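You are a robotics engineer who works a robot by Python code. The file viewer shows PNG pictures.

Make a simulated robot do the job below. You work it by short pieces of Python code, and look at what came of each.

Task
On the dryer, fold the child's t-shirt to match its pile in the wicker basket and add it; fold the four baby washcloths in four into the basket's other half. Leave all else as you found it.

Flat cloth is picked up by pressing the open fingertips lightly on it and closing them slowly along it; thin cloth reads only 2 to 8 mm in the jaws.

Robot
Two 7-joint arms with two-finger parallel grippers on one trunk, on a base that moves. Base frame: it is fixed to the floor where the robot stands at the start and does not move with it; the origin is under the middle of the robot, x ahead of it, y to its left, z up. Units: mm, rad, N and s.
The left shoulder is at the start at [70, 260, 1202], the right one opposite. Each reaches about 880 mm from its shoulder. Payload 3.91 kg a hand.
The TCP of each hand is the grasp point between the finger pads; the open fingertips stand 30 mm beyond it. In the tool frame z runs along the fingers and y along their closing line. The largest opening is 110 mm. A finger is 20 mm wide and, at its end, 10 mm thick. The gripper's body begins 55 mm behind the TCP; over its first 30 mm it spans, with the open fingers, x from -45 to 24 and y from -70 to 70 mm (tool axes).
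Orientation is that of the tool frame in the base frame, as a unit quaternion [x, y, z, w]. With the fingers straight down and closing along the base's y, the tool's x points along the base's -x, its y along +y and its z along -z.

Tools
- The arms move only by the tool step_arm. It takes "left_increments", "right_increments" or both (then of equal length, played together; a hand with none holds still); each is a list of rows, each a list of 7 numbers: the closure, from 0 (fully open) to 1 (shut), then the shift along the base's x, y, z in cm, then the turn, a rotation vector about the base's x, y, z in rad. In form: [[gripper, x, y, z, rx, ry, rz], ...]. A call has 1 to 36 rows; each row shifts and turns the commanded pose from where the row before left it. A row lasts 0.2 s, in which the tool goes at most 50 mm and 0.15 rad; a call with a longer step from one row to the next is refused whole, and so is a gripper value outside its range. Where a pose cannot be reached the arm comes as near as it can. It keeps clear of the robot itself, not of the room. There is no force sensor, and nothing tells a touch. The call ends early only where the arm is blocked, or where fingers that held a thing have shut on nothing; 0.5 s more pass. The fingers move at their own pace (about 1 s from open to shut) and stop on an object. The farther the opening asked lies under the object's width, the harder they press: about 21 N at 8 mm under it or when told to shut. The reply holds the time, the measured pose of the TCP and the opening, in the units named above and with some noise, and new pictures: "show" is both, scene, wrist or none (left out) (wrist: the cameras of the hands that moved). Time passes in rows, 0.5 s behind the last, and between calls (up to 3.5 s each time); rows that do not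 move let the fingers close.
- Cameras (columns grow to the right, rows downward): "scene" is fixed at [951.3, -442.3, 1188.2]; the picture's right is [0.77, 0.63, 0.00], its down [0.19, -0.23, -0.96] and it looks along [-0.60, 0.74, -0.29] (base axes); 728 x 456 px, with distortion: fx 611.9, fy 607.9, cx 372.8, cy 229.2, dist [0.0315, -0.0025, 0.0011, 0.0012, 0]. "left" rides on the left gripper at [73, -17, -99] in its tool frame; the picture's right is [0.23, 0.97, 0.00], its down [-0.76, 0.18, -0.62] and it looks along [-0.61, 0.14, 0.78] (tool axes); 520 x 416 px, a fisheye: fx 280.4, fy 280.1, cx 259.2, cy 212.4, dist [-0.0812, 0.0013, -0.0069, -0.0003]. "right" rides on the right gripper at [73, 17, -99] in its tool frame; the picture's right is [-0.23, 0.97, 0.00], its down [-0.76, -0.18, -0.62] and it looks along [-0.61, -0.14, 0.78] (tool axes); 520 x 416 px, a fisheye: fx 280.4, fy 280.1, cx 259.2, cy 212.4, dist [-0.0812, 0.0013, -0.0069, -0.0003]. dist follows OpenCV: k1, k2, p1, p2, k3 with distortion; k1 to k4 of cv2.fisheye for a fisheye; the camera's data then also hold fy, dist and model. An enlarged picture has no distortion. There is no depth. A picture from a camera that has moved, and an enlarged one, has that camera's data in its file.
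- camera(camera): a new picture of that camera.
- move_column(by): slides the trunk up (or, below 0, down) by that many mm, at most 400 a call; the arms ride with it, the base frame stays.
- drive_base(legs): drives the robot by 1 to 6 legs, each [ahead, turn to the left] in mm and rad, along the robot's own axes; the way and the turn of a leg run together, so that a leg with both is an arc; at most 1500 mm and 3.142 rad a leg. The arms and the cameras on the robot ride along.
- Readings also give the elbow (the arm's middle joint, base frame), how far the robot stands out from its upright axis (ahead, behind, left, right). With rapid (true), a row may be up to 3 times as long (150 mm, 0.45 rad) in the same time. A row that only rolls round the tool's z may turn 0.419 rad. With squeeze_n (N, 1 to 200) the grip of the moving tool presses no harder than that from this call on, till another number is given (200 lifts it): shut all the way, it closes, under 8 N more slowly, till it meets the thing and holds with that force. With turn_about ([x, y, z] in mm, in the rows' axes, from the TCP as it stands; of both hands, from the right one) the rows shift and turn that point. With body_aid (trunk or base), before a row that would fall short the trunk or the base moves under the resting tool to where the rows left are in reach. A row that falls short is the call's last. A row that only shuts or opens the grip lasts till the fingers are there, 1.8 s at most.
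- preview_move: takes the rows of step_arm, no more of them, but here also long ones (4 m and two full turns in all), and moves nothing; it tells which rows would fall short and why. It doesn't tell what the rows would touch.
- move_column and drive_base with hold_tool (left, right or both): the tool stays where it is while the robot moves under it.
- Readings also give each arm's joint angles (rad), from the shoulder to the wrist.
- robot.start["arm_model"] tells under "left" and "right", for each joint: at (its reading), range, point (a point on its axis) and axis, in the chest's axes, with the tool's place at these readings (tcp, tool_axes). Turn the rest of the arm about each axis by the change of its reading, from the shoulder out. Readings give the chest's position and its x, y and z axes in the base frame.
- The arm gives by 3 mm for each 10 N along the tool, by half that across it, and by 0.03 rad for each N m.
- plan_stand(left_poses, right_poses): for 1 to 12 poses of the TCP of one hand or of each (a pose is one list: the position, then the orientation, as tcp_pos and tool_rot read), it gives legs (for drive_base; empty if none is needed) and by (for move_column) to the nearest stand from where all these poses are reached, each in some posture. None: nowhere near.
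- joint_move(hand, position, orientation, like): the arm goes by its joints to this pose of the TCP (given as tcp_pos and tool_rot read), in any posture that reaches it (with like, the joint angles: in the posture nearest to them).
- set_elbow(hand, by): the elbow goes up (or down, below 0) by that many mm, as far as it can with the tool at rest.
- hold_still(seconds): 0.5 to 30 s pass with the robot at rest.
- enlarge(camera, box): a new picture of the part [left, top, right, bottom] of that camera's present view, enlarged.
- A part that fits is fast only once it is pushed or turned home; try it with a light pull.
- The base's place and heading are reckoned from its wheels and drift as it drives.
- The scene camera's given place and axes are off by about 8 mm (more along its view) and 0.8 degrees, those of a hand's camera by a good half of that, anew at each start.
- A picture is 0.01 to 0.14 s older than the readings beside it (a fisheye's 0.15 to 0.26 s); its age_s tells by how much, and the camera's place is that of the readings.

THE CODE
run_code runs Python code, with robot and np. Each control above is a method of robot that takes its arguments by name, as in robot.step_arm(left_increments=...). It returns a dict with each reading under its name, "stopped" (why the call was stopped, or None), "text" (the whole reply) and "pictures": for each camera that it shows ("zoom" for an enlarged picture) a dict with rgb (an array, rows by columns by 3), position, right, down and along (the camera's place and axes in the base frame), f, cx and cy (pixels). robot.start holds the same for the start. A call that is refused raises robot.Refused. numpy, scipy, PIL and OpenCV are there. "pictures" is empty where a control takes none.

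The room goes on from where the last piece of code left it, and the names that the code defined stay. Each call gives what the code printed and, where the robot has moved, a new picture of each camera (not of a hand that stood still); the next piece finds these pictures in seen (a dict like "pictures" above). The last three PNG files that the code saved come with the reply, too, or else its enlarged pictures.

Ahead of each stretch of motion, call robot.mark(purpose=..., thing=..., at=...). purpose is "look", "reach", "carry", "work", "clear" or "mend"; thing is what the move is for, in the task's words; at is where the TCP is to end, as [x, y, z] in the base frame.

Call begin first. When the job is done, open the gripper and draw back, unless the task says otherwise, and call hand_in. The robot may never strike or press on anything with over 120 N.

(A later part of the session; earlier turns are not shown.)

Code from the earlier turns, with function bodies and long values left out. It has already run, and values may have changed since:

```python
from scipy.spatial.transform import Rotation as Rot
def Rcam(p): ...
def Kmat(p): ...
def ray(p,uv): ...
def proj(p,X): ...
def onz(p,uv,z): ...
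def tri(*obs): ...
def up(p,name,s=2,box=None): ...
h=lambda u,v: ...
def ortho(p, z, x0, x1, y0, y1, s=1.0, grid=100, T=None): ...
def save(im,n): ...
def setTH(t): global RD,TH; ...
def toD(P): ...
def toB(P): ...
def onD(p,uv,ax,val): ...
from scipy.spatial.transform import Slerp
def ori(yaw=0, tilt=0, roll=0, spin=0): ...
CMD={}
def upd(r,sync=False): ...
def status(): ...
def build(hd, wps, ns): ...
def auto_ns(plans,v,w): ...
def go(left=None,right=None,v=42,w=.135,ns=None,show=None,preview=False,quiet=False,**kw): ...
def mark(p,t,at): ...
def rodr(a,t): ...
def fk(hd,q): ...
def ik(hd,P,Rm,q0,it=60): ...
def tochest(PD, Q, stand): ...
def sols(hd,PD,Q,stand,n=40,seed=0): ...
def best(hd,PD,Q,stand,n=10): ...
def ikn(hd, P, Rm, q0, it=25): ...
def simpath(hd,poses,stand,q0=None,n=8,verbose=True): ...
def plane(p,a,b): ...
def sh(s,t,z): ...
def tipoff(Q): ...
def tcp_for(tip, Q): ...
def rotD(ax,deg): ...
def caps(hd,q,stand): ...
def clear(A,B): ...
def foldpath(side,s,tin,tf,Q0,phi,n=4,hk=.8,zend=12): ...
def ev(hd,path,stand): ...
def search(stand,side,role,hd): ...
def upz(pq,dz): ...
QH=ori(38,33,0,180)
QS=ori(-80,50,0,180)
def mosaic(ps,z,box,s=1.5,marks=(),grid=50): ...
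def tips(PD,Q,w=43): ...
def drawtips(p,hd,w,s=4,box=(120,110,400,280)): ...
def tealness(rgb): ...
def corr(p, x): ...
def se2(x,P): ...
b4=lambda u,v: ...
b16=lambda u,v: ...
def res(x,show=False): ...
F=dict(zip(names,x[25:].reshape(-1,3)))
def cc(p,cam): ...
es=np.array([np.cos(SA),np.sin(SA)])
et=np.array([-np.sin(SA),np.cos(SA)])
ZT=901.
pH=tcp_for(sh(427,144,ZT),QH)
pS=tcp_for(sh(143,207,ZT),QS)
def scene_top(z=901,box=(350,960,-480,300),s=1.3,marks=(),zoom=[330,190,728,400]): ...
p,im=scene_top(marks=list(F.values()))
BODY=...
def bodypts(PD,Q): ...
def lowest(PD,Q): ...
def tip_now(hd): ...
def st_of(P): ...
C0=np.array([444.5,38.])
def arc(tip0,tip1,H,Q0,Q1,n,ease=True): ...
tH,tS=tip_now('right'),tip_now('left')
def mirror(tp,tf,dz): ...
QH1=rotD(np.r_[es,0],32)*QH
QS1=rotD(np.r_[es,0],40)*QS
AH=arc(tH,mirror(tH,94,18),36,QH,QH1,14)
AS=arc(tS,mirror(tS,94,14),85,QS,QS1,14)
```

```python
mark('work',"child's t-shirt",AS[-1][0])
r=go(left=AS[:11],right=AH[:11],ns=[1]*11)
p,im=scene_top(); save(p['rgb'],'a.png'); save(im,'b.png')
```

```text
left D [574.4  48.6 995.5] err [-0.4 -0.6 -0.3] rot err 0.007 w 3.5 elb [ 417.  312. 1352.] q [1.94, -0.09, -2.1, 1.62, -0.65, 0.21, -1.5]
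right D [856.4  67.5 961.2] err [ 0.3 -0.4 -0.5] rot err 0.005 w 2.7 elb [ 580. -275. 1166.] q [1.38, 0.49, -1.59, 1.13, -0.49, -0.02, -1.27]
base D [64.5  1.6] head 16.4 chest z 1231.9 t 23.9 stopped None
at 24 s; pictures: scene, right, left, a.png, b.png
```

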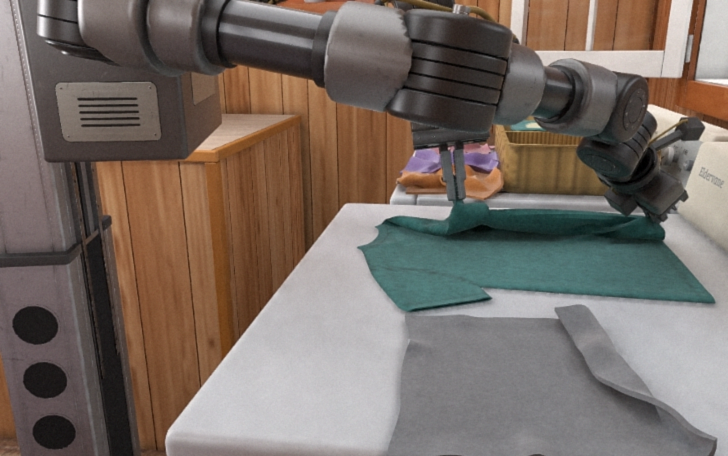

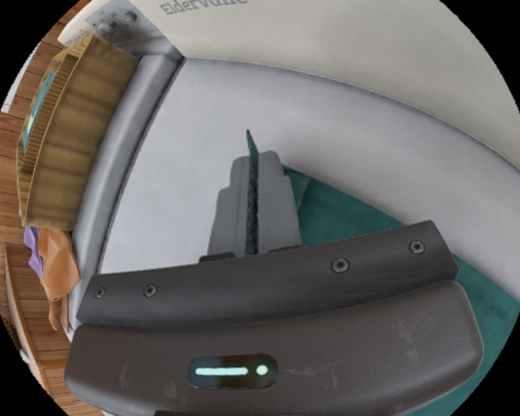

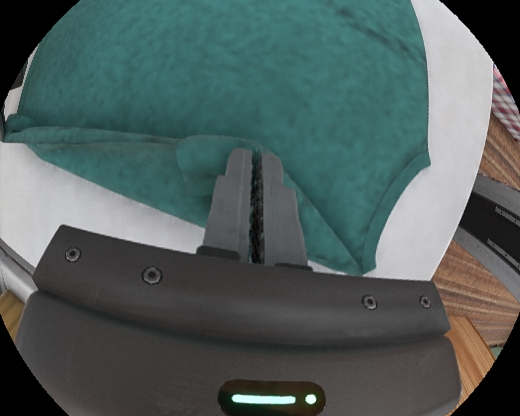

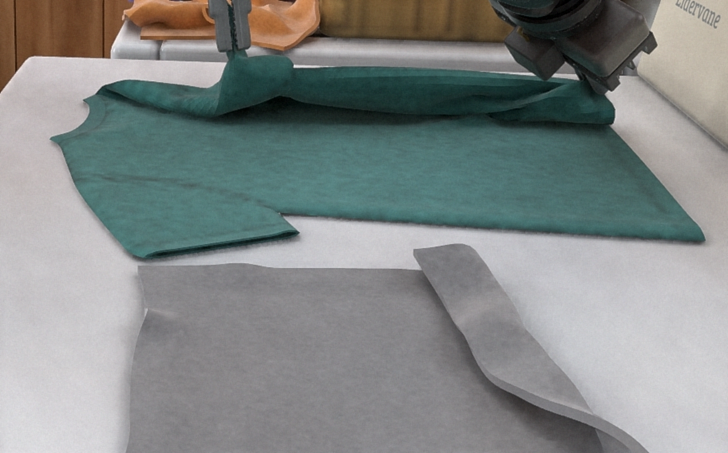

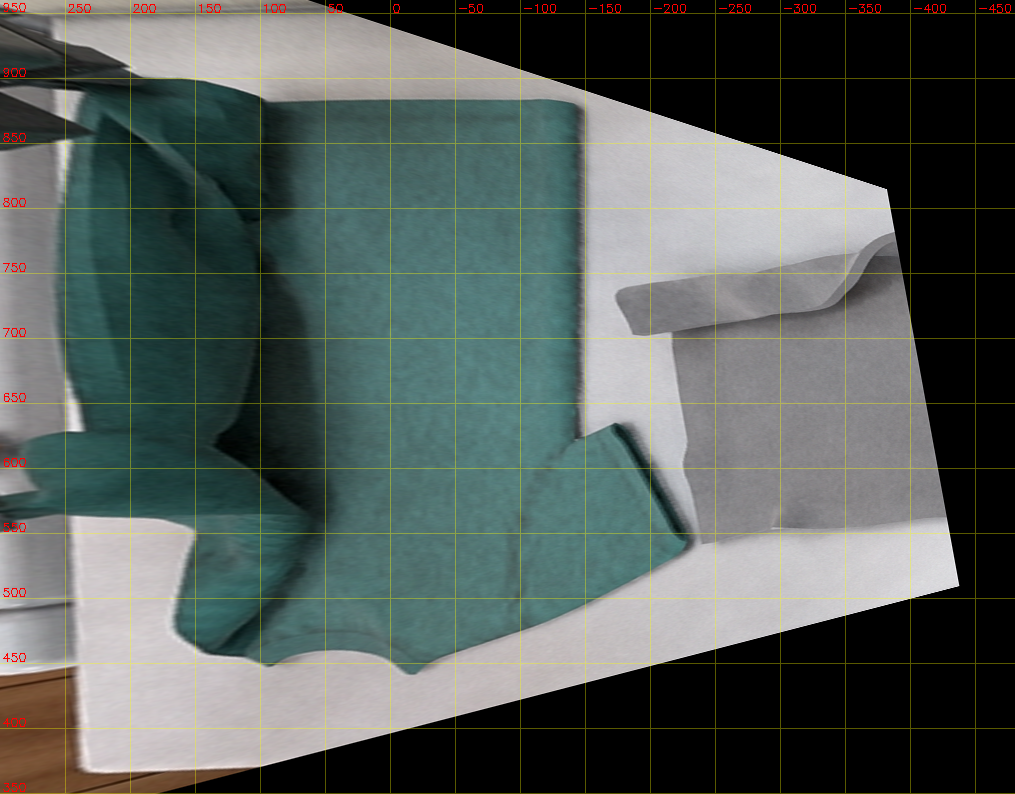

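```python
Lc=cc(seen['left'],'left')
for z in (903,912):
    P=toD(onz(Lc,[(40,158),(100,183),(190,222),(320,263),(355,274)],z)); print(z,[np.round(st_of(q)).tolist() for q in P])
z=robot.enlarge(camera='left',box=[0,60,440,300])
z=robot.enlarge(camera='scene',box=[560,170,700,270])
z=robot.enlarge(camera='scene',box=[360,170,540,270])
```

```text
903 [[356.0, 85.0], [259.0, 80.0], [166.0, 79.0], [52.0, 70.0], [16.0, 68.0]]
912 [[347.0, 80.0], [254.0, 75.0], [165.0, 74.0], [56.0, 66.0], [21.0, 65.0]]
at 24 s; pictures: 042_zoom.png, 043_zoom.png, 044_zoom.png
```

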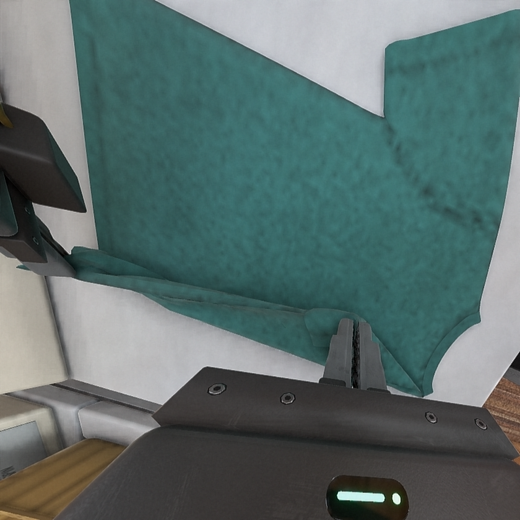

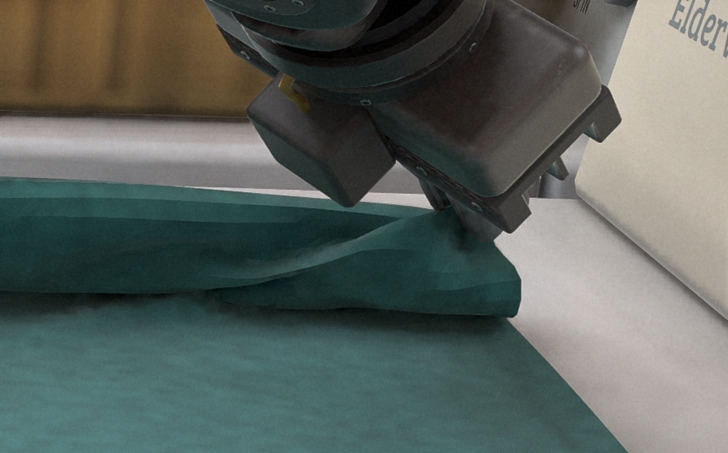

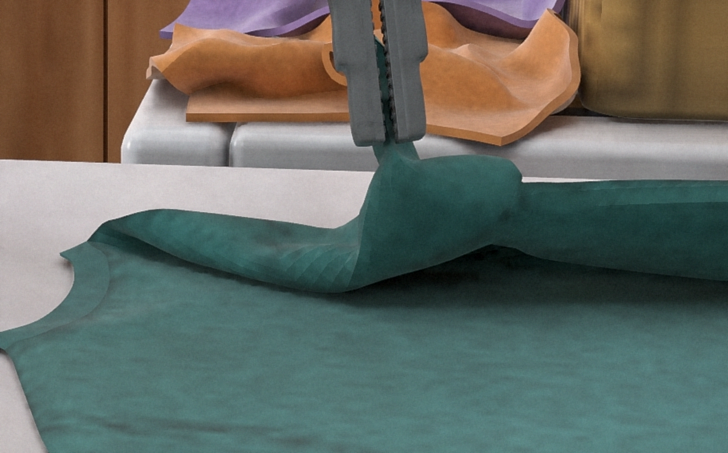

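```python
status()
QHc,QSc=CMD['right'][1],CMD['left'][1]
def tp(s,t,h,Q,g=None): return (tcp_for(sh(s,t,ZT+h),Q),Q,g)
QSa=rotD(np.r_[es,0],36)*QS; QS1=rotD(np.r_[es,0],42)*QS; QH1=rotD(np.r_[es,0],30)*QH
WL=[tp(133.5,85,52,QSc),tp(133.5,125,32,QSa),tp(133.5,70,26,QS1),tp(133.5,14,16,QS1)]
WR=[tp(417.5,85,30,QHc),tp(417.5,103,20,QHc),tp(417.5,80,19,QHc),tp(417.5,58,17,QH1)]
print([round(lowest(a,b)-897) for a,b,_ in WR])
r=go(left=WL,right=WR,ns=[3,3,3,4],preview=True)
if 'every row is in reach' in r['text']:
    mark('work',"child's t-shirt",WL[-1][0])
    r=go(left=WL,right=WR,ns=[3,3,3,4])
    Lc=cc(robot.camera(camera='left')['pictures']['left'],'left')
    p,im=scene_top(); save(p['rgb'],'a.png'); save(mosaic([Lc],906,(400,950,-260,260),1.5,[sh(s,91,0) for s in range(20,450,30)]),'b.png')
```

```text
left D [574.4  48.6 995.5] err [-0.4 -0.6 -0.3] rot err 0.007 w 3.5 elb [ 417.  312. 1352.] q [1.94, -0.09, -2.1, 1.62, -0.65, 0.21, -1.5]
right D [856.4  67.5 961.2] err [ 0.3 -0.4 -0.5] rot err 0.005 w 2.7 elb [ 580. -275. 1166.] q [1.38, 0.49, -1.59, 1.13, -0.49, -0.02, -1.27]
base D [64.5  1.6] head 16.4 chest z 1231.9 t 23.9 stopped None
[36, 26, 25, 14]
13 rows; every row is in reach
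left D [573.8  43.2 947.5] err [-0.7  0.3 -0.1] rot err 0.002 w 3.5 elb [ 428.  260. 1322.] q [1.87, -0.24, -2.12, 1.51, -0.81, 0.18, -1.52]
right D [855.9  59.9 939.7] err [ 0.1 -0.2 -0.8] rot err 0.005 w 2.7 elb [ 572. -287. 1141.] q [1.31, 0.52, -1.56, 1.12, -0.39, 0.02, -1.3]
base D [64.5  1.6] head 16.4 chest z 1230.5 t 27.3 stopped None
at 27 s; pictures: scene, right, left, a.png, b.png
```

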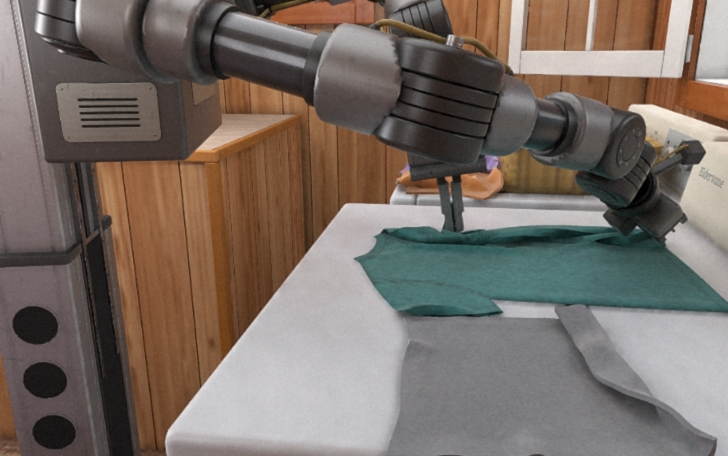

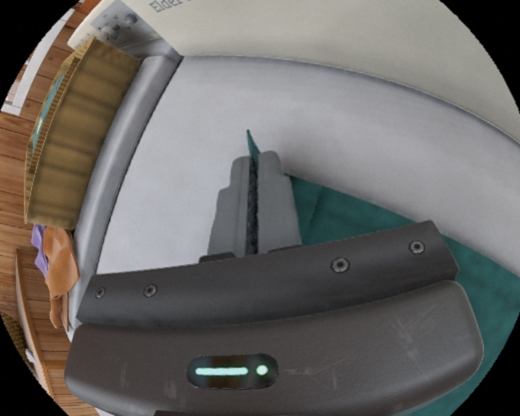

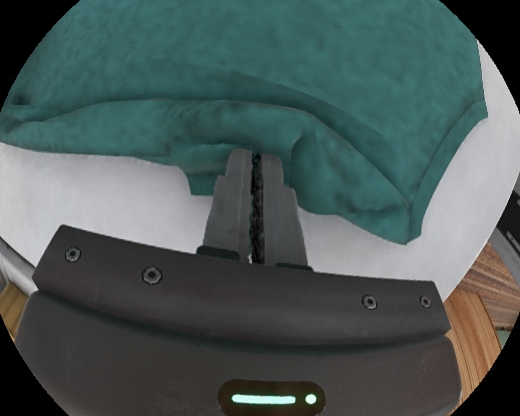

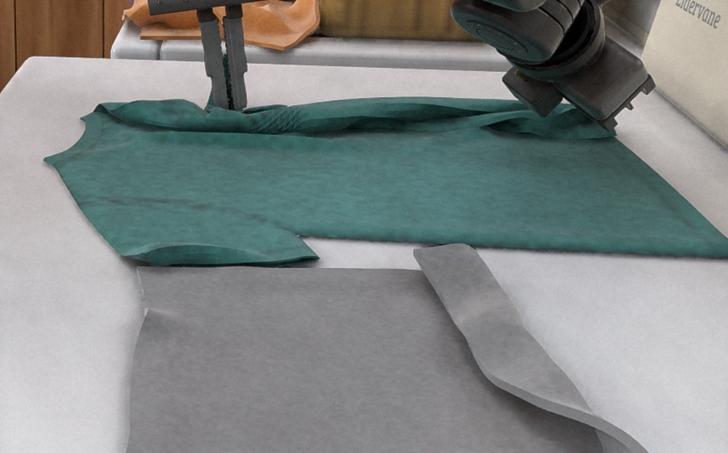

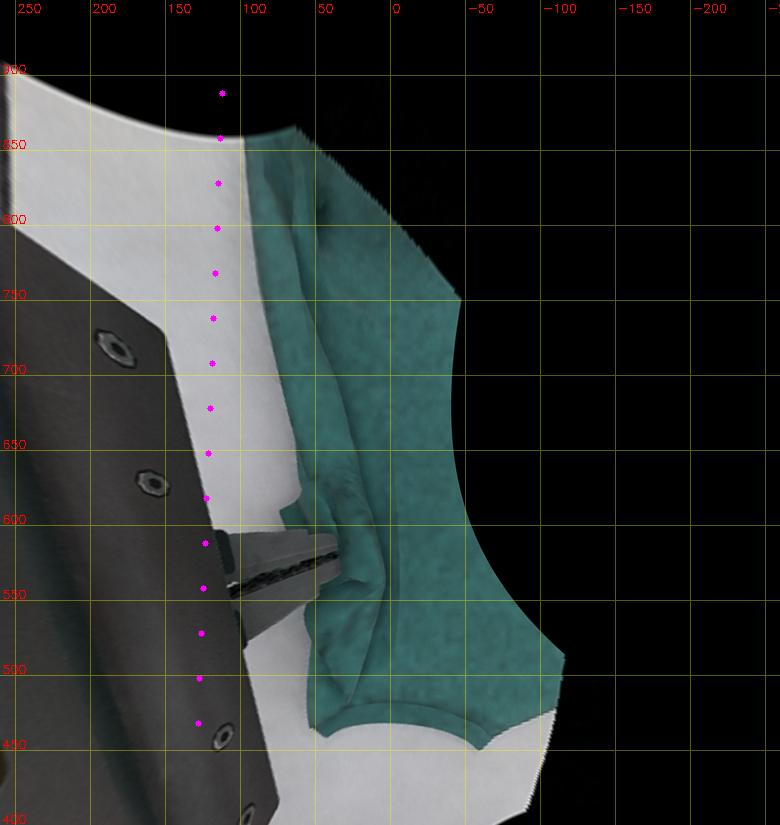

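```python
QSm=rotD(np.r_[es,0],25)*QS; QSn=rotD(np.r_[es,0],10)*QS; QHm=rotD(np.r_[es,0],20)*QH; QHn=rotD(np.r_[es,0],9)*QH
WL=[tp(133.5,65,52,QSm),tp(133.5,140,48,QSn),tp(130,200,8,QS)]
WR=[tp(418,80,30,QHm),tp(419,112,26,QHn),tp(420,140,7,QH)]
r=go(left=WL,right=WR,ns=[3,3,4],preview=True)
if 'every row is in reach' in r['text']:
    mark('mend',"child's t-shirt",WL[-1][0])
    r=go(left=WL,right=WR,ns=[3,3,4])
    Lc=cc(robot.camera(camera='left')['pictures']['left'],'left')
    p,im=scene_top(); save(p['rgb'],'a.png'); save(im,'b.png')
```

```text
10 rows; every row is in reach
left D [578.9 250.1 934.1] err [-0.1 -0.4 -0.3] rot err 0.004 w 3.5 elb [ 334.  533. 1222.] q [1.59, 0.55, -2.08, 1.54, -0.32, 0.53, -2.04]
right D [862.7 155.5 936.3] err [ 0.7 -0.4 -1.2] rot err 0.008 w 2.7 elb [ 542.  -51. 1190.] q [1.49, -0.12, -1.92, 0.31, -0.79, 0.19, -1.32]
base D [64.5  1.6] head 16.4 chest z 1231.0 t 31.0 stopped None
at 31 s; pictures: scene, right, left, a.png, b.png
```

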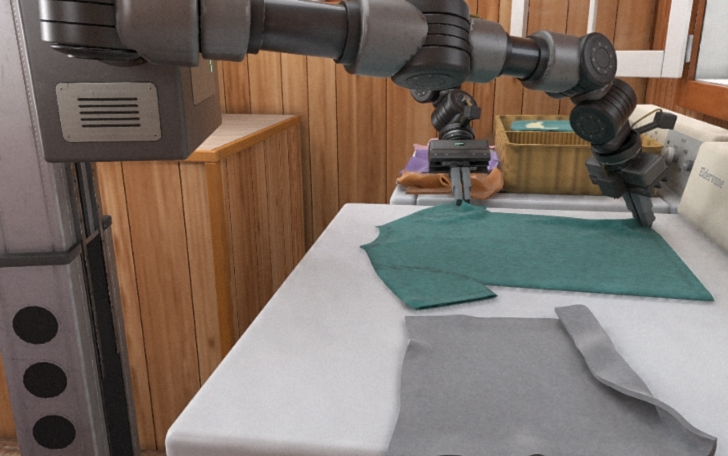

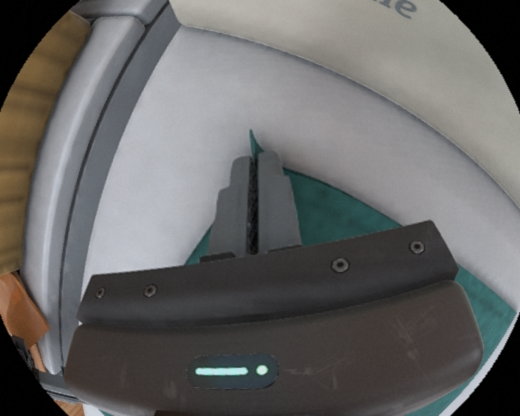

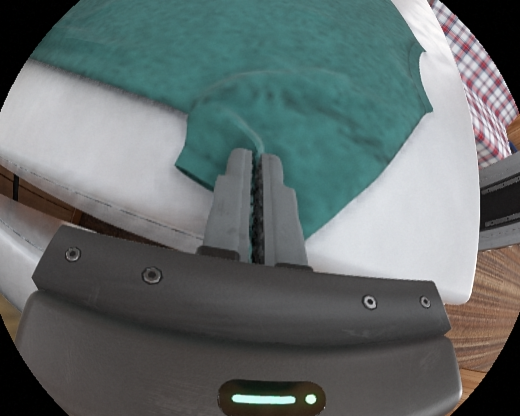

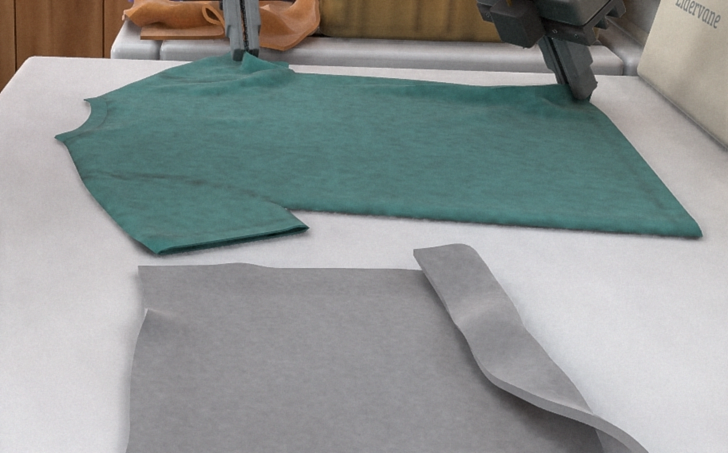

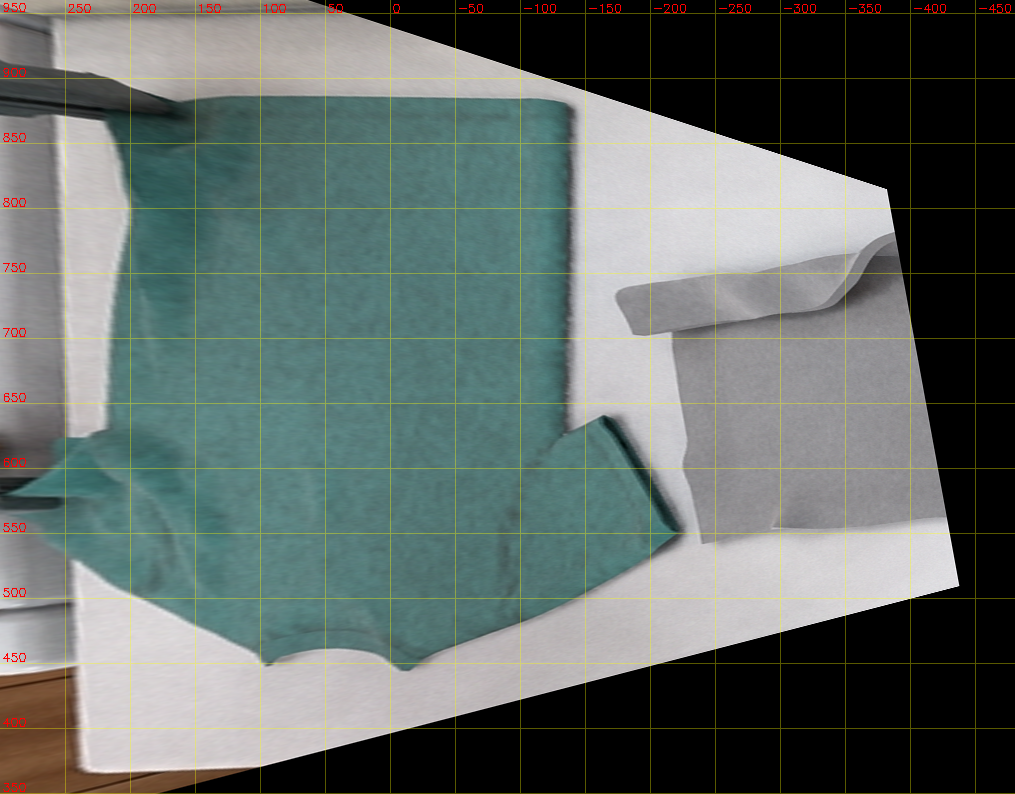

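```python
C0=np.array([446,42.]); SA=np.radians(-1.8); es=np.array([np.cos(SA),np.sin(SA)]); et=np.array([-np.sin(SA),np.cos(SA)])
tH,tS=tip_now('right'),tip_now('left'); print(st_of(tH),st_of(tS))
QH1=rotD(np.r_[es,0],31)*QH; QS1=rotD(np.r_[es,0],56)*QS
AH=arc(tH,sh(420,52,ZT+19),30,QH,QH1,14); AS=arc(tS,sh(130,20,ZT+22),68,QS,QS1,14)
print(min(lowest(*a) for a in AH),min(lowest(*a) for a in AS))
r=go(left=AS,right=AH,ns=[1]*14,preview=True)
if 'every row is in reach' in r['text']:
    mark('work',"child's t-shirt",AS[-1][0])
    r=go(left=AS,right=AH,ns=[1]*14)
    Lc=cc(robot.camera(camera='left')['pictures']['left'],'left')
    p,im=scene_top(); save(p['rgb'],'a.png'); save(mosaic([Lc],906,(400,950,-260,260),1.5,[sh(s,91,0) for s in range(20,450,30)]),'b.png')
```

```text
(np.float64(419.593524533745), np.float64(133.01931659353144)) (np.float64(130.01946724705778), np.float64(195.04241992226406))
910.640269059179 956.43222155442
14 rows; every row is in reach
left D [570.7  62.9 953.4] err [-0.2  0.4  0.2] rot err 0.004 w 3.5 elb [ 427.  224. 1317.] q [1.86, -0.33, -2.07, 1.42, -1.1, 0.18, -1.58]
right D [860.1  60.  941.4] err [ 0.7 -0.5 -0.7] rot err 0.008 w 2.7 elb [ 564. -281. 1109.] q [1.18, 0.49, -1.24, 1.07, -0.56, -0.03, -1.51]
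base D [64.5  1.6] head 16.4 chest z 1230.9 t 34.5 stopped None
at 34 s; pictures: scene, right, left, a.png, b.png
```

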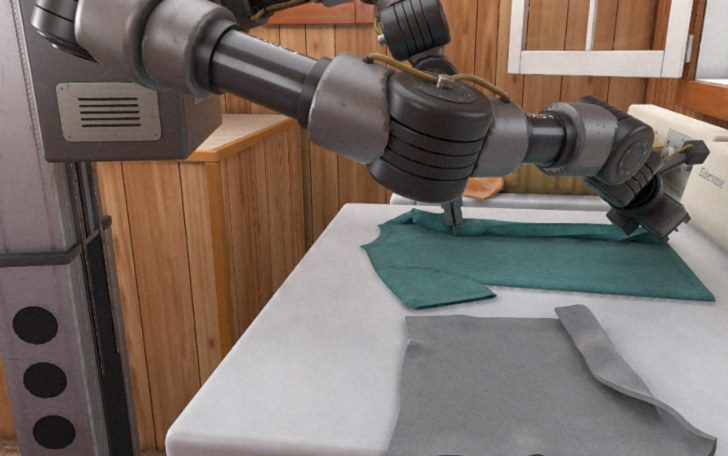

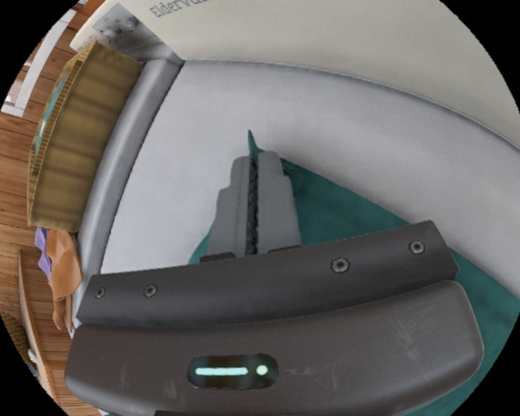

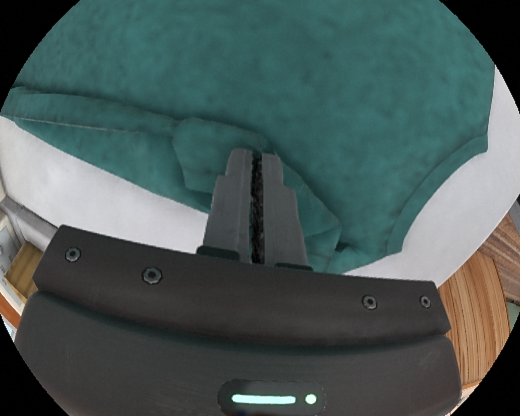

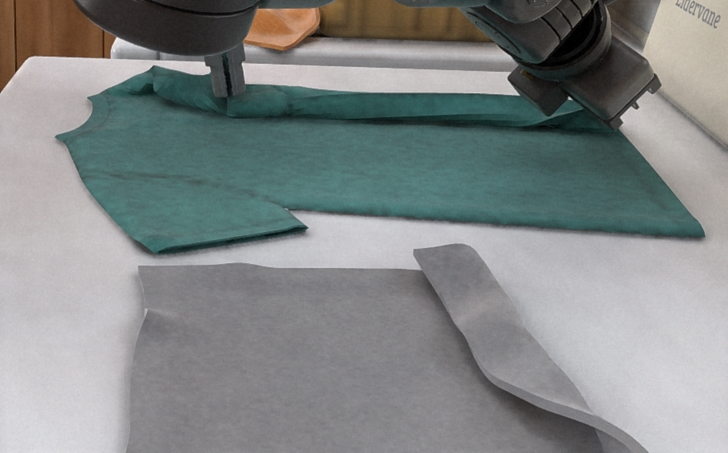

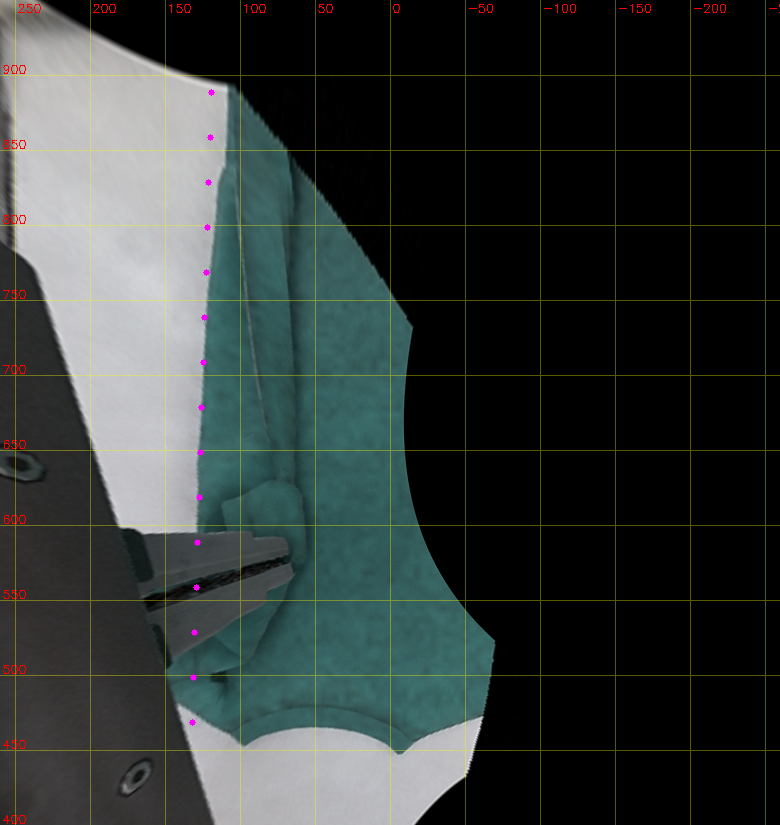

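```python
z=robot.enlarge(camera='left',box=[150,90,430,290])
z=robot.enlarge(camera='scene',box=[360,185,500,265])
z=robot.enlarge(camera='scene',box=[570,185,700,265])
```

```text
at 34 s; pictures: 060_zoom.png, 061_zoom.png, 062_zoom.png
```

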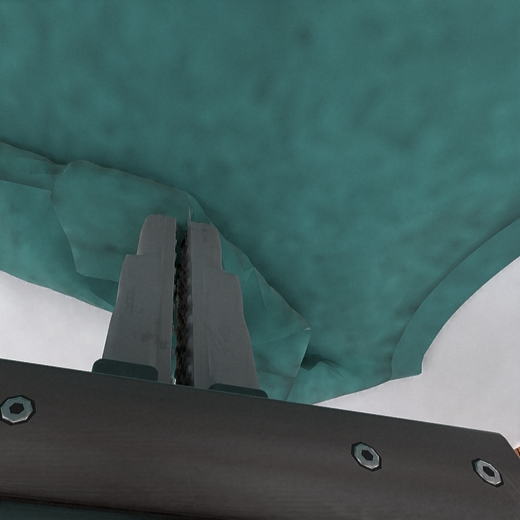

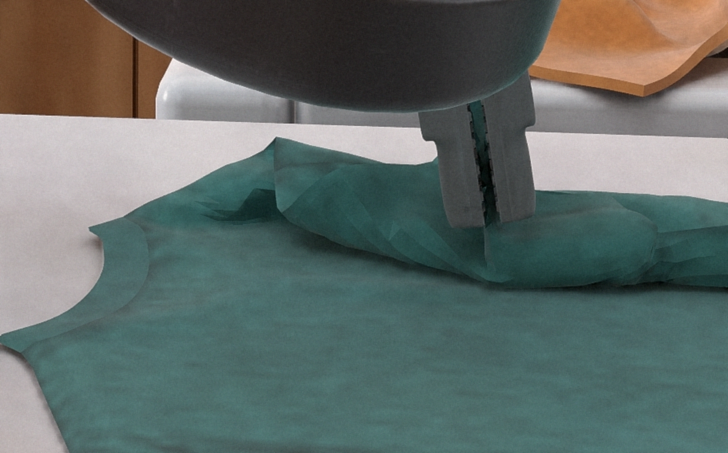

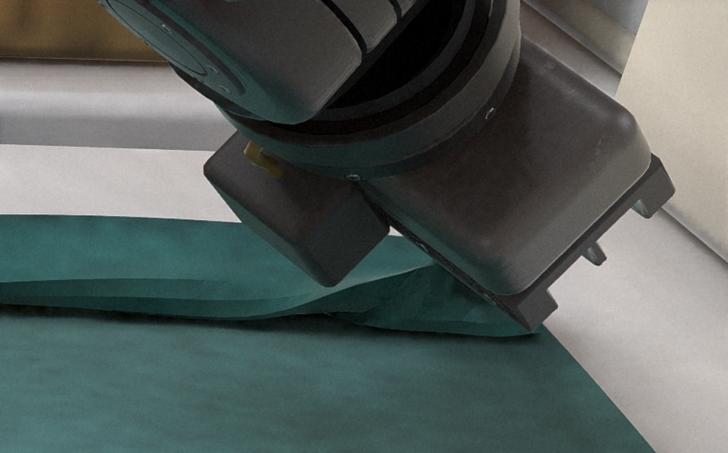

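```python
QS2=rotD(np.r_[es,0],47)*QS
WL=[tp(134,12,42,QS2,1),tp(136,2,26,QS2,1),tp(136,0,26,QS2,.72),tp(136,-10,85,rotD(np.r_[es,0],35)*QS,.65)]
WR=[tp(420,50,23,QH1,1),tp(420,46,21,QH1,1),tp(420,38,23,QH1,.78),tp(405,0,75,rotD(np.r_[es,0],20)*QH,.65)]
r=go(left=WL,right=WR,ns=[2,2,4,4],preview=True)
if 'every row is in reach' in r['text']:
    mark('work',"child's t-shirt",WL[1][0])
    r=go(left=WL[:3],right=WR[:3],ns=[2,2,4],quiet=True)
    mark('clear',"child's t-shirt",WL[3][0])
    r=go(left=WL[3:],right=WR[3:],ns=[4])
    Lc=cc(robot.camera(camera='left')['pictures']['left'],'left')
    p,im=scene_top(); save(p['rgb'],'a.png'); save(mosaic([Lc],906,(400,950,-260,260),1.5,[sh(s,91,0) for s in range(20,450,30)]),'b.png')
```

```text
12 rows; every row is in reach
left D [ 577.9   27.5 1016.7] err [-0.  -0.1 -0.1] rot err 0.005 w 39.0 elb [ 425.  295. 1332.] q [1.87, -0.14, -1.88, 1.51, -0.95, 0.21, -1.58]
right D [ 842.9   13.1 1001.3] err [-0.  -0.5 -0.3] rot err 0.006 w 39.0 elb [ 570. -321. 1161.] q [1.33, 0.61, -1.26, 1.28, -0.82, -0.17, -1.39]
base D [64.5  1.6] head 16.4 chest z 1230.9 t 38.7 stopped None
at 39 s; pictures: scene, right, left, a.png, b.png
```

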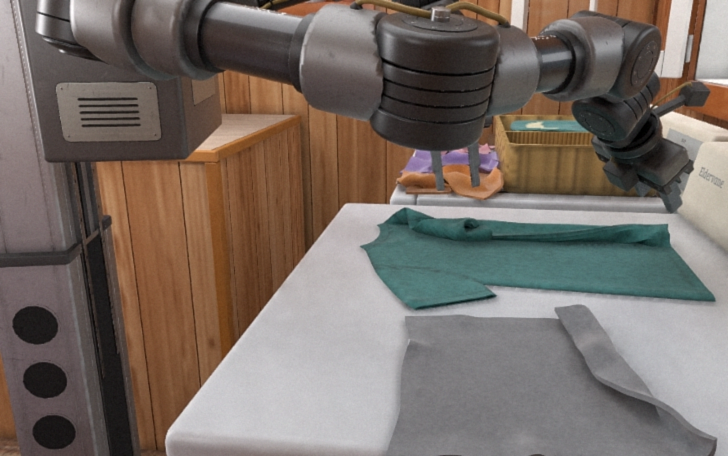

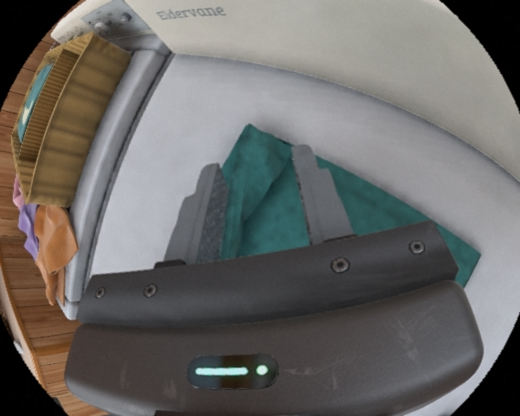

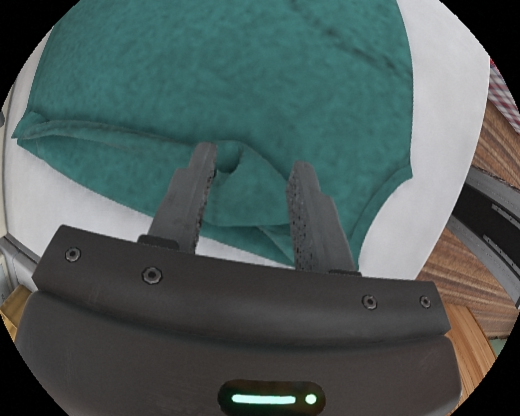

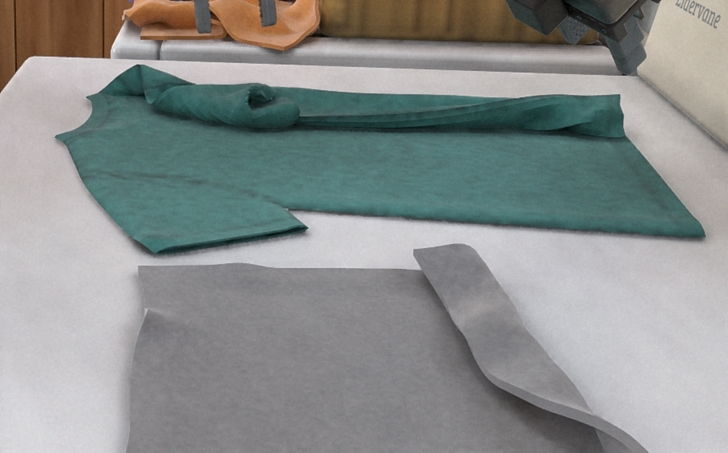

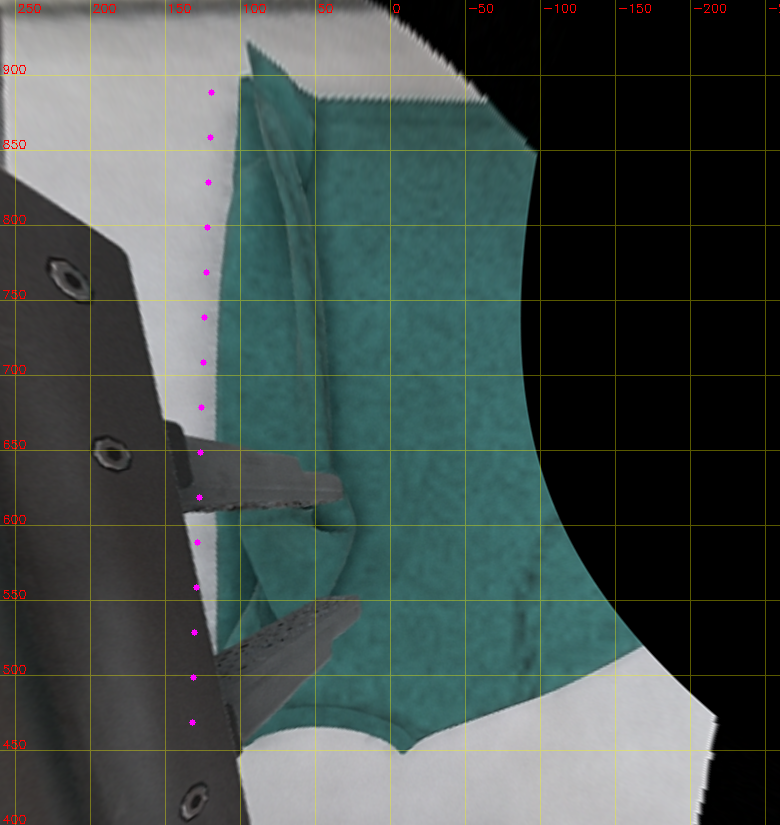

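```python
ZL=cc(robot.enlarge(camera='left',box=[150,110,390,290])['pictures']['zoom'],'left')
ZA=cc(robot.enlarge(camera='scene',box=[370,190,510,265])['pictures']['zoom'],'scene')
ZR=cc(robot.enlarge(camera='right',box=[170,90,370,270])['pictures']['zoom'],'right')
```

```text
at 39 s; pictures: 069_zoom.png, 070_zoom.png, 071_zoom.png
```

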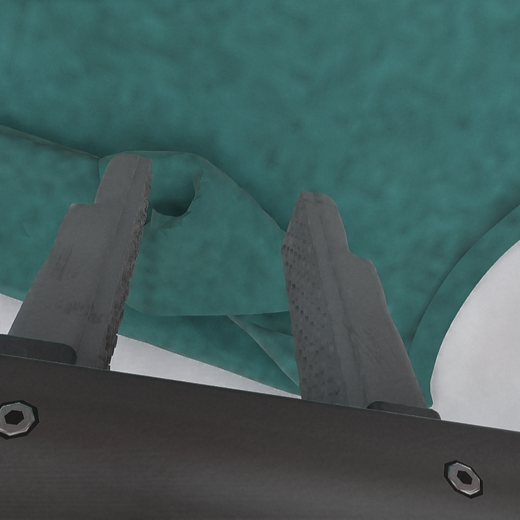

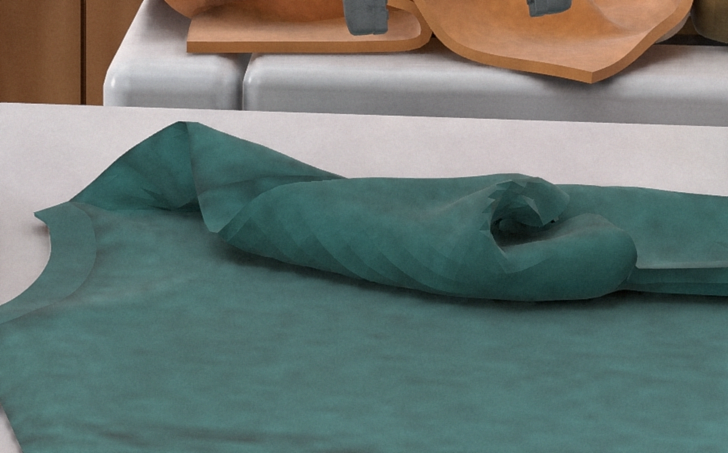

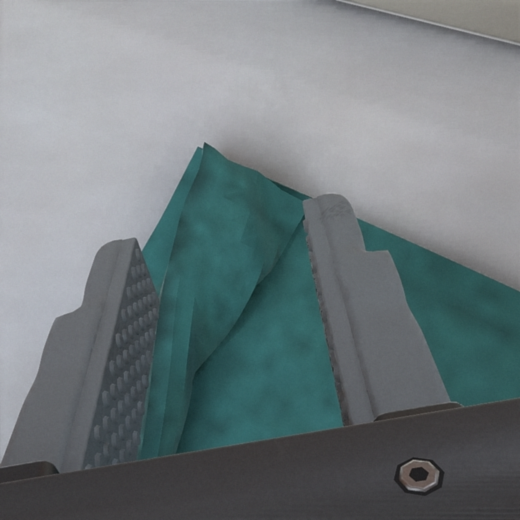

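```python
ZB=cc(robot.enlarge(camera='scene',box=[600,205,700,265])['pictures']['zoom'],'scene')
ZL2=cc(robot.enlarge(camera='left',box=[0,90,120,190])['pictures']['zoom'],'left')
Lc=cc(seen['left'],'left'); Rc=cc(seen['right'],'right'); Sc=cc(seen['scene'],'scene')
X,e=tri((ZR,(205,143)),(Sc,(668,224.5)),(Lc,(11,137))); print('hem tip',toD(X),e)
X,e=tri((ZL,(178,216)),(ZA,(512,180))); print('pleat',toD(X),e)
for z in (915,925,935): print(z,toD(onz(ZL,[(135,312),(228,316),(290,313),(200,155),(285,232),(240,382)],z)).round().tolist())
for v in (70,90,110): print(v,onD(ZA,[(350,179),(300,181),(440,178),(188,122),(212,231)],1,v).round().tolist())
```

```text
hem tip [884.4  83.2 929.6] [0.3, 0.6, 0.4]
pleat [597.6  42.6 935.4] [0.8, 0.8]
915 [[603.0, 98.0, 915.0], [563.0, 84.0, 915.0], [537.0, 73.0, 915.0], [597.0, 21.0, 915.0], [554.0, 39.0, 915.0], [546.0, 115.0, 915.0]]
925 [[602.0, 93.0, 925.0], [564.0, 80.0, 925.0], [540.0, 69.0, 925.0], [597.0, 20.0, 925.0], [555.0, 36.0, 925.0], [547.0, 109.0, 925.0]]
935 [[601.0, 88.0, 935.0], [565.0, 75.0, 935.0], [542.0, 65.0, 935.0], [596.0, 18.0, 935.0], [556.0, 34.0, 935.0], [549.0, 103.0, 935.0]]
70 [[550.0, 70.0, 926.0], [535.0, 70.0, 924.0], [577.0, 70.0, 927.0], [502.0, 70.0, 941.0], [509.0, 70.0, 908.0]]
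90 [[549.0, 90.0, 920.0], [533.0, 90.0, 919.0], [576.0, 90.0, 922.0], [499.0, 90.0, 936.0], [507.0, 90.0, 902.0]]
110 [[547.0, 110.0, 915.0], [532.0, 110.0, 913.0], [575.0, 110.0, 916.0], [496.0, 110.0, 931.0], [504.0, 110.0, 896.0]]
at 39 s; pictures: 072_zoom.png, 073_zoom.png
```

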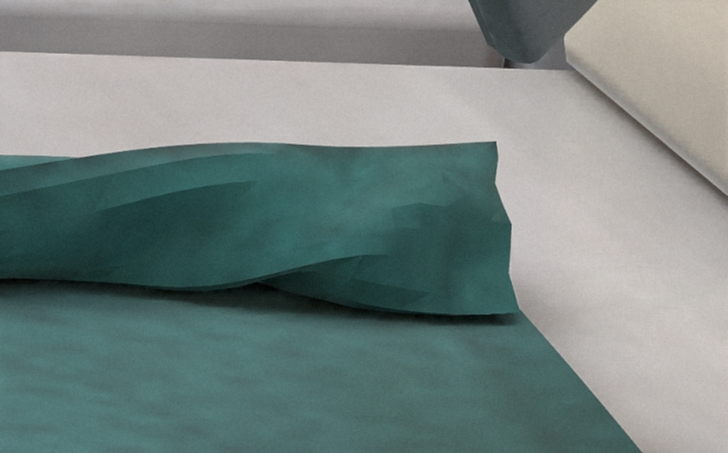

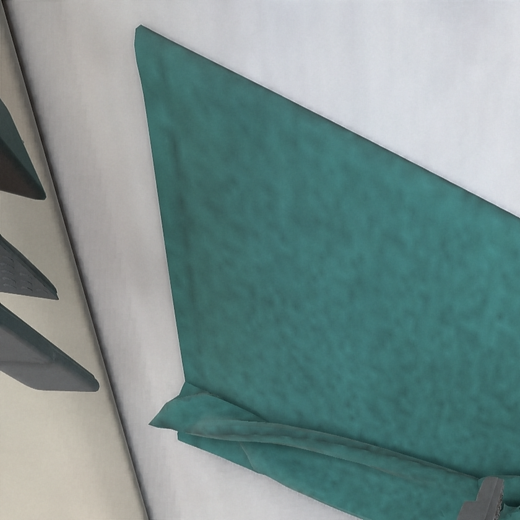

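```python
Qa=ori(8,36,0,180); Qb=rotD([1,0,0],32)*Qa
def T(u,v,z,Q,g=None): return (tcp_for([u,v,z],Q),Q,g)
QLw=ori(-70,38,0,180)
WR=[T(868,62,962,Qa,.65),T(872,78,916,Qa,.65)]
WL=[T(580,130,1030,ori(-75,28,0,180),.65),T(600,200,1050,QLw,.65)]
r=go(left=WL,right=WR,ns=[4,3],preview=True)
if 'every row is in reach' in r['text']:
    mark('reach',"child's t-shirt",WR[-1][0])
    r=go(left=WL,right=WR,ns=[4,3],quiet=True)
    mark('work',"child's t-shirt",WR[-1][0])
    r=go(right=[(None,None,1),(None,None,1)],ns=[4,1])
    z=robot.enlarge(camera='right',box=[170,90,370,270]); z=robot.enlarge(camera='scene',box=[590,185,710,265])
```

```text
7 rows; every row is in reach
Traceback (most recent call last):
  File "code41", line 10, in <module>
    r=go(left=WL,right=WR,ns=[4,3],quiet=True)
  File "code8", line 59, in go
    r=robot.step_arm(**a,**kw)
Refused: row 1 steps farther than a row can; nothing moved
at 39 s; pictures: scene
```

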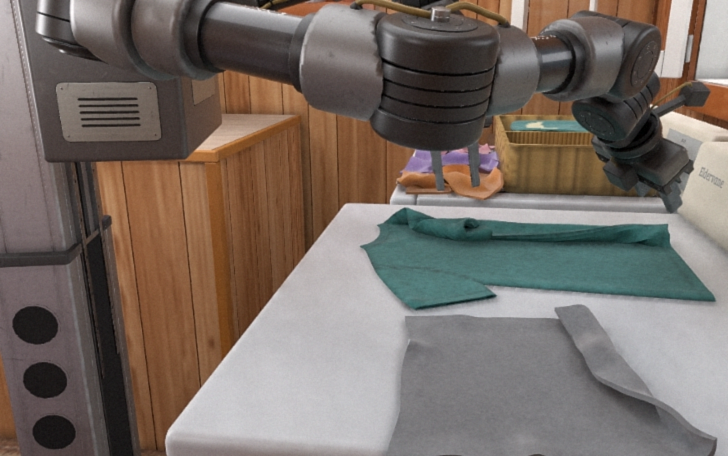

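```python
def fit_ns(plans,ns):
    ns=np.array(ns,int)
    for _ in range(200):
        bad=set(); Tt=np.cumsum(ns)
        for hd,wps in plans.items():
            rows=np.array(build(hd,wps,ns)[0])
            for j in np.where((np.linalg.norm(rows[:,1:4],axis=1)>4.9)|(np.linalg.norm(rows[:,4:],axis=1)>.148))[0]: bad.add(int(np.searchsorted(Tt,j+1)))
        if not bad: break
        for b in bad: ns[b]+=1
    return ns
class Short(Exception): pass
def do(purpose,thing,left=None,right=None,ns=None,quiet=True,dry=False,**kw):
    plans={k:x for k,x in(('left',left),('right',right)) if x is not None}
    ns=auto_ns(plans,42,.14) if ns is None else fit_ns(plans,ns)
    B={hd:build(hd,x,ns) for hd,x in plans.items()}
    pv=robot.preview_move(**{hd+'_increments':B[hd][0][:36] for hd in B})['text']
    if dry: print(int(sum(ns)),pv); return
    if 'every row is in reach' not in pv: raise Short(pv)
    hd=kw.pop('lead',None) or list(B)[-1]
    robot.mark(purpose=purpose,thing=thing,at=[float(x) for x in B[hd][1][0]])
    r=go(left=left,right=right,ns=ns,quiet=quiet,**kw)
    if r['stopped']: raise Short(r['stopped'])
    return r
SHIRT="child's t-shirt"
do('reach',SHIRT,left=WL,right=WR,ns=[4,3])
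do('work',SHIRT,right=[(None,None,1),(None,None,1)],ns=[4,1],quiet=False)
z=robot.enlarge(camera='right',box=[170,90,370,270]); z=robot.enlarge(camera='scene',box=[590,185,710,265])
```

```text
left D [ 595.5  211.6 1077.9] err [-0.4  0.1 -0.7] rot err 0.002 w 39.0 elb [ 344.  510. 1310.] q [1.82, 0.48, -1.79, 1.68, -0.77, 0.35, -1.7]
right D [861.1  77.  944.1] err [ 0.2  0.5 -0.9] rot err 0.007 w 3.9 elb [ 575. -147. 1173.] q [1.4, 0.15, -1.41, 0.81, -1.02, -0.62, -1.01]
base D [64.5  1.6] head 16.4 chest z 1231.0 t 52.1 stopped None
at 52 s; pictures: scene, right, left, 081_zoom.png, 082_zoom.png
```

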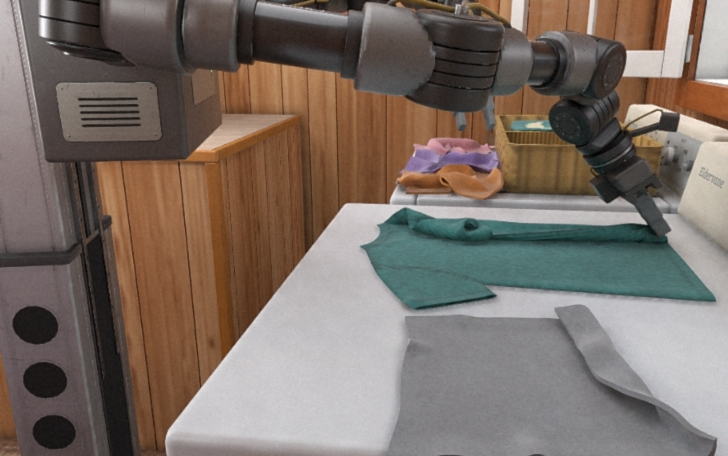

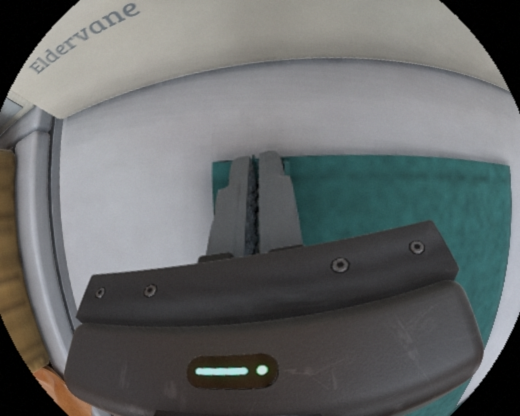

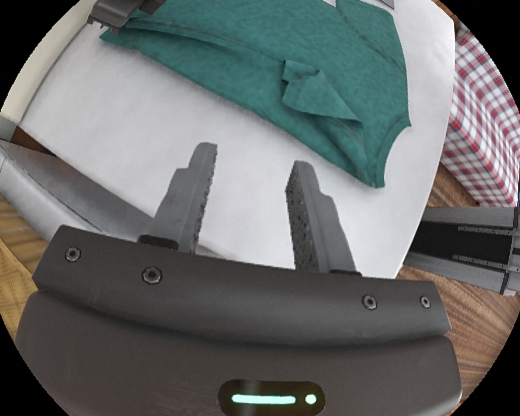

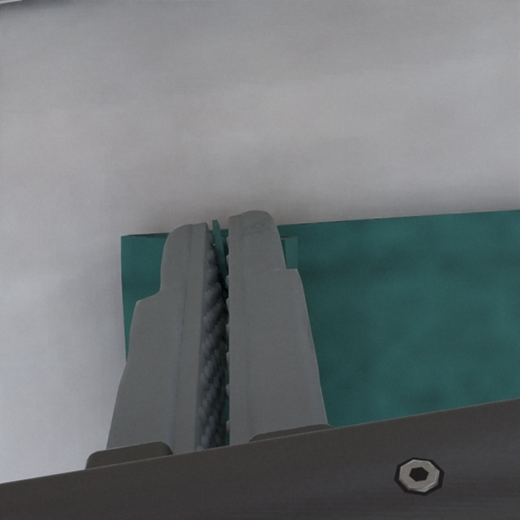

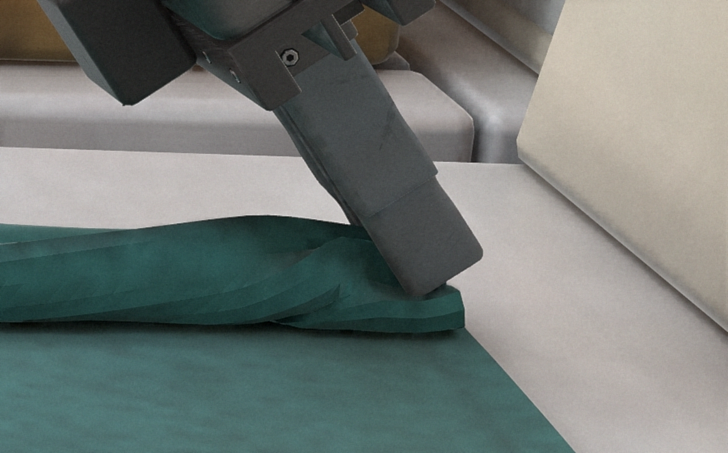

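```python
Qb=rotD([1,0,0],34)*Qa
A=arc([872,78,916],[872,27,914],27,Qa,Qb,7); print(min(lowest(*a) for a in A))
do('work',SHIRT,right=A,ns=[1]*7)
Qs0=ori(21,8,-8,180)
do('clear',SHIRT,right=[T(872,20,917,Qb,.8),T(845,-5,975,rotD([1,0,0],22)*Qa,.68)],ns=[3,3])
do('reach',SHIRT,right=[T(690,30,1000,ori(15,20,6,180),.66),T(552,64,965,Qs0,.66)],ns=[5,5],quiet=False)
ZL=cc(robot.enlarge(camera='left',box=[240,20,420,200])['pictures']['zoom'],'left')
ZR=cc(robot.enlarge(camera='right',box=[130,80,400,290])['pictures']['zoom'],'right')
p,im=scene_top()
```

```text
907.9996242545088
left D [ 595.5  211.3 1078. ] err [-0.3 -0.2 -0.6] rot err 0.004 w 39.0 elb [ 343.  509. 1310.] q [1.82, 0.48, -1.79, 1.69, -0.76, 0.35, -1.69]
right D [554.   70.  995.2] err [-0.   0.8 -0.3] rot err 0.003 w 35.5 elb [ 548. -116. 1360.] q [1.95, 0.05, -2.02, 1.87, -1.22, 0.13, 0.13]
base D [64.5  1.6] head 16.4 chest z 1230.2 t 58.8 stopped None
at 59 s; pictures: scene, right, 090_zoom.png, 091_zoom.png, 092_zoom.png
```

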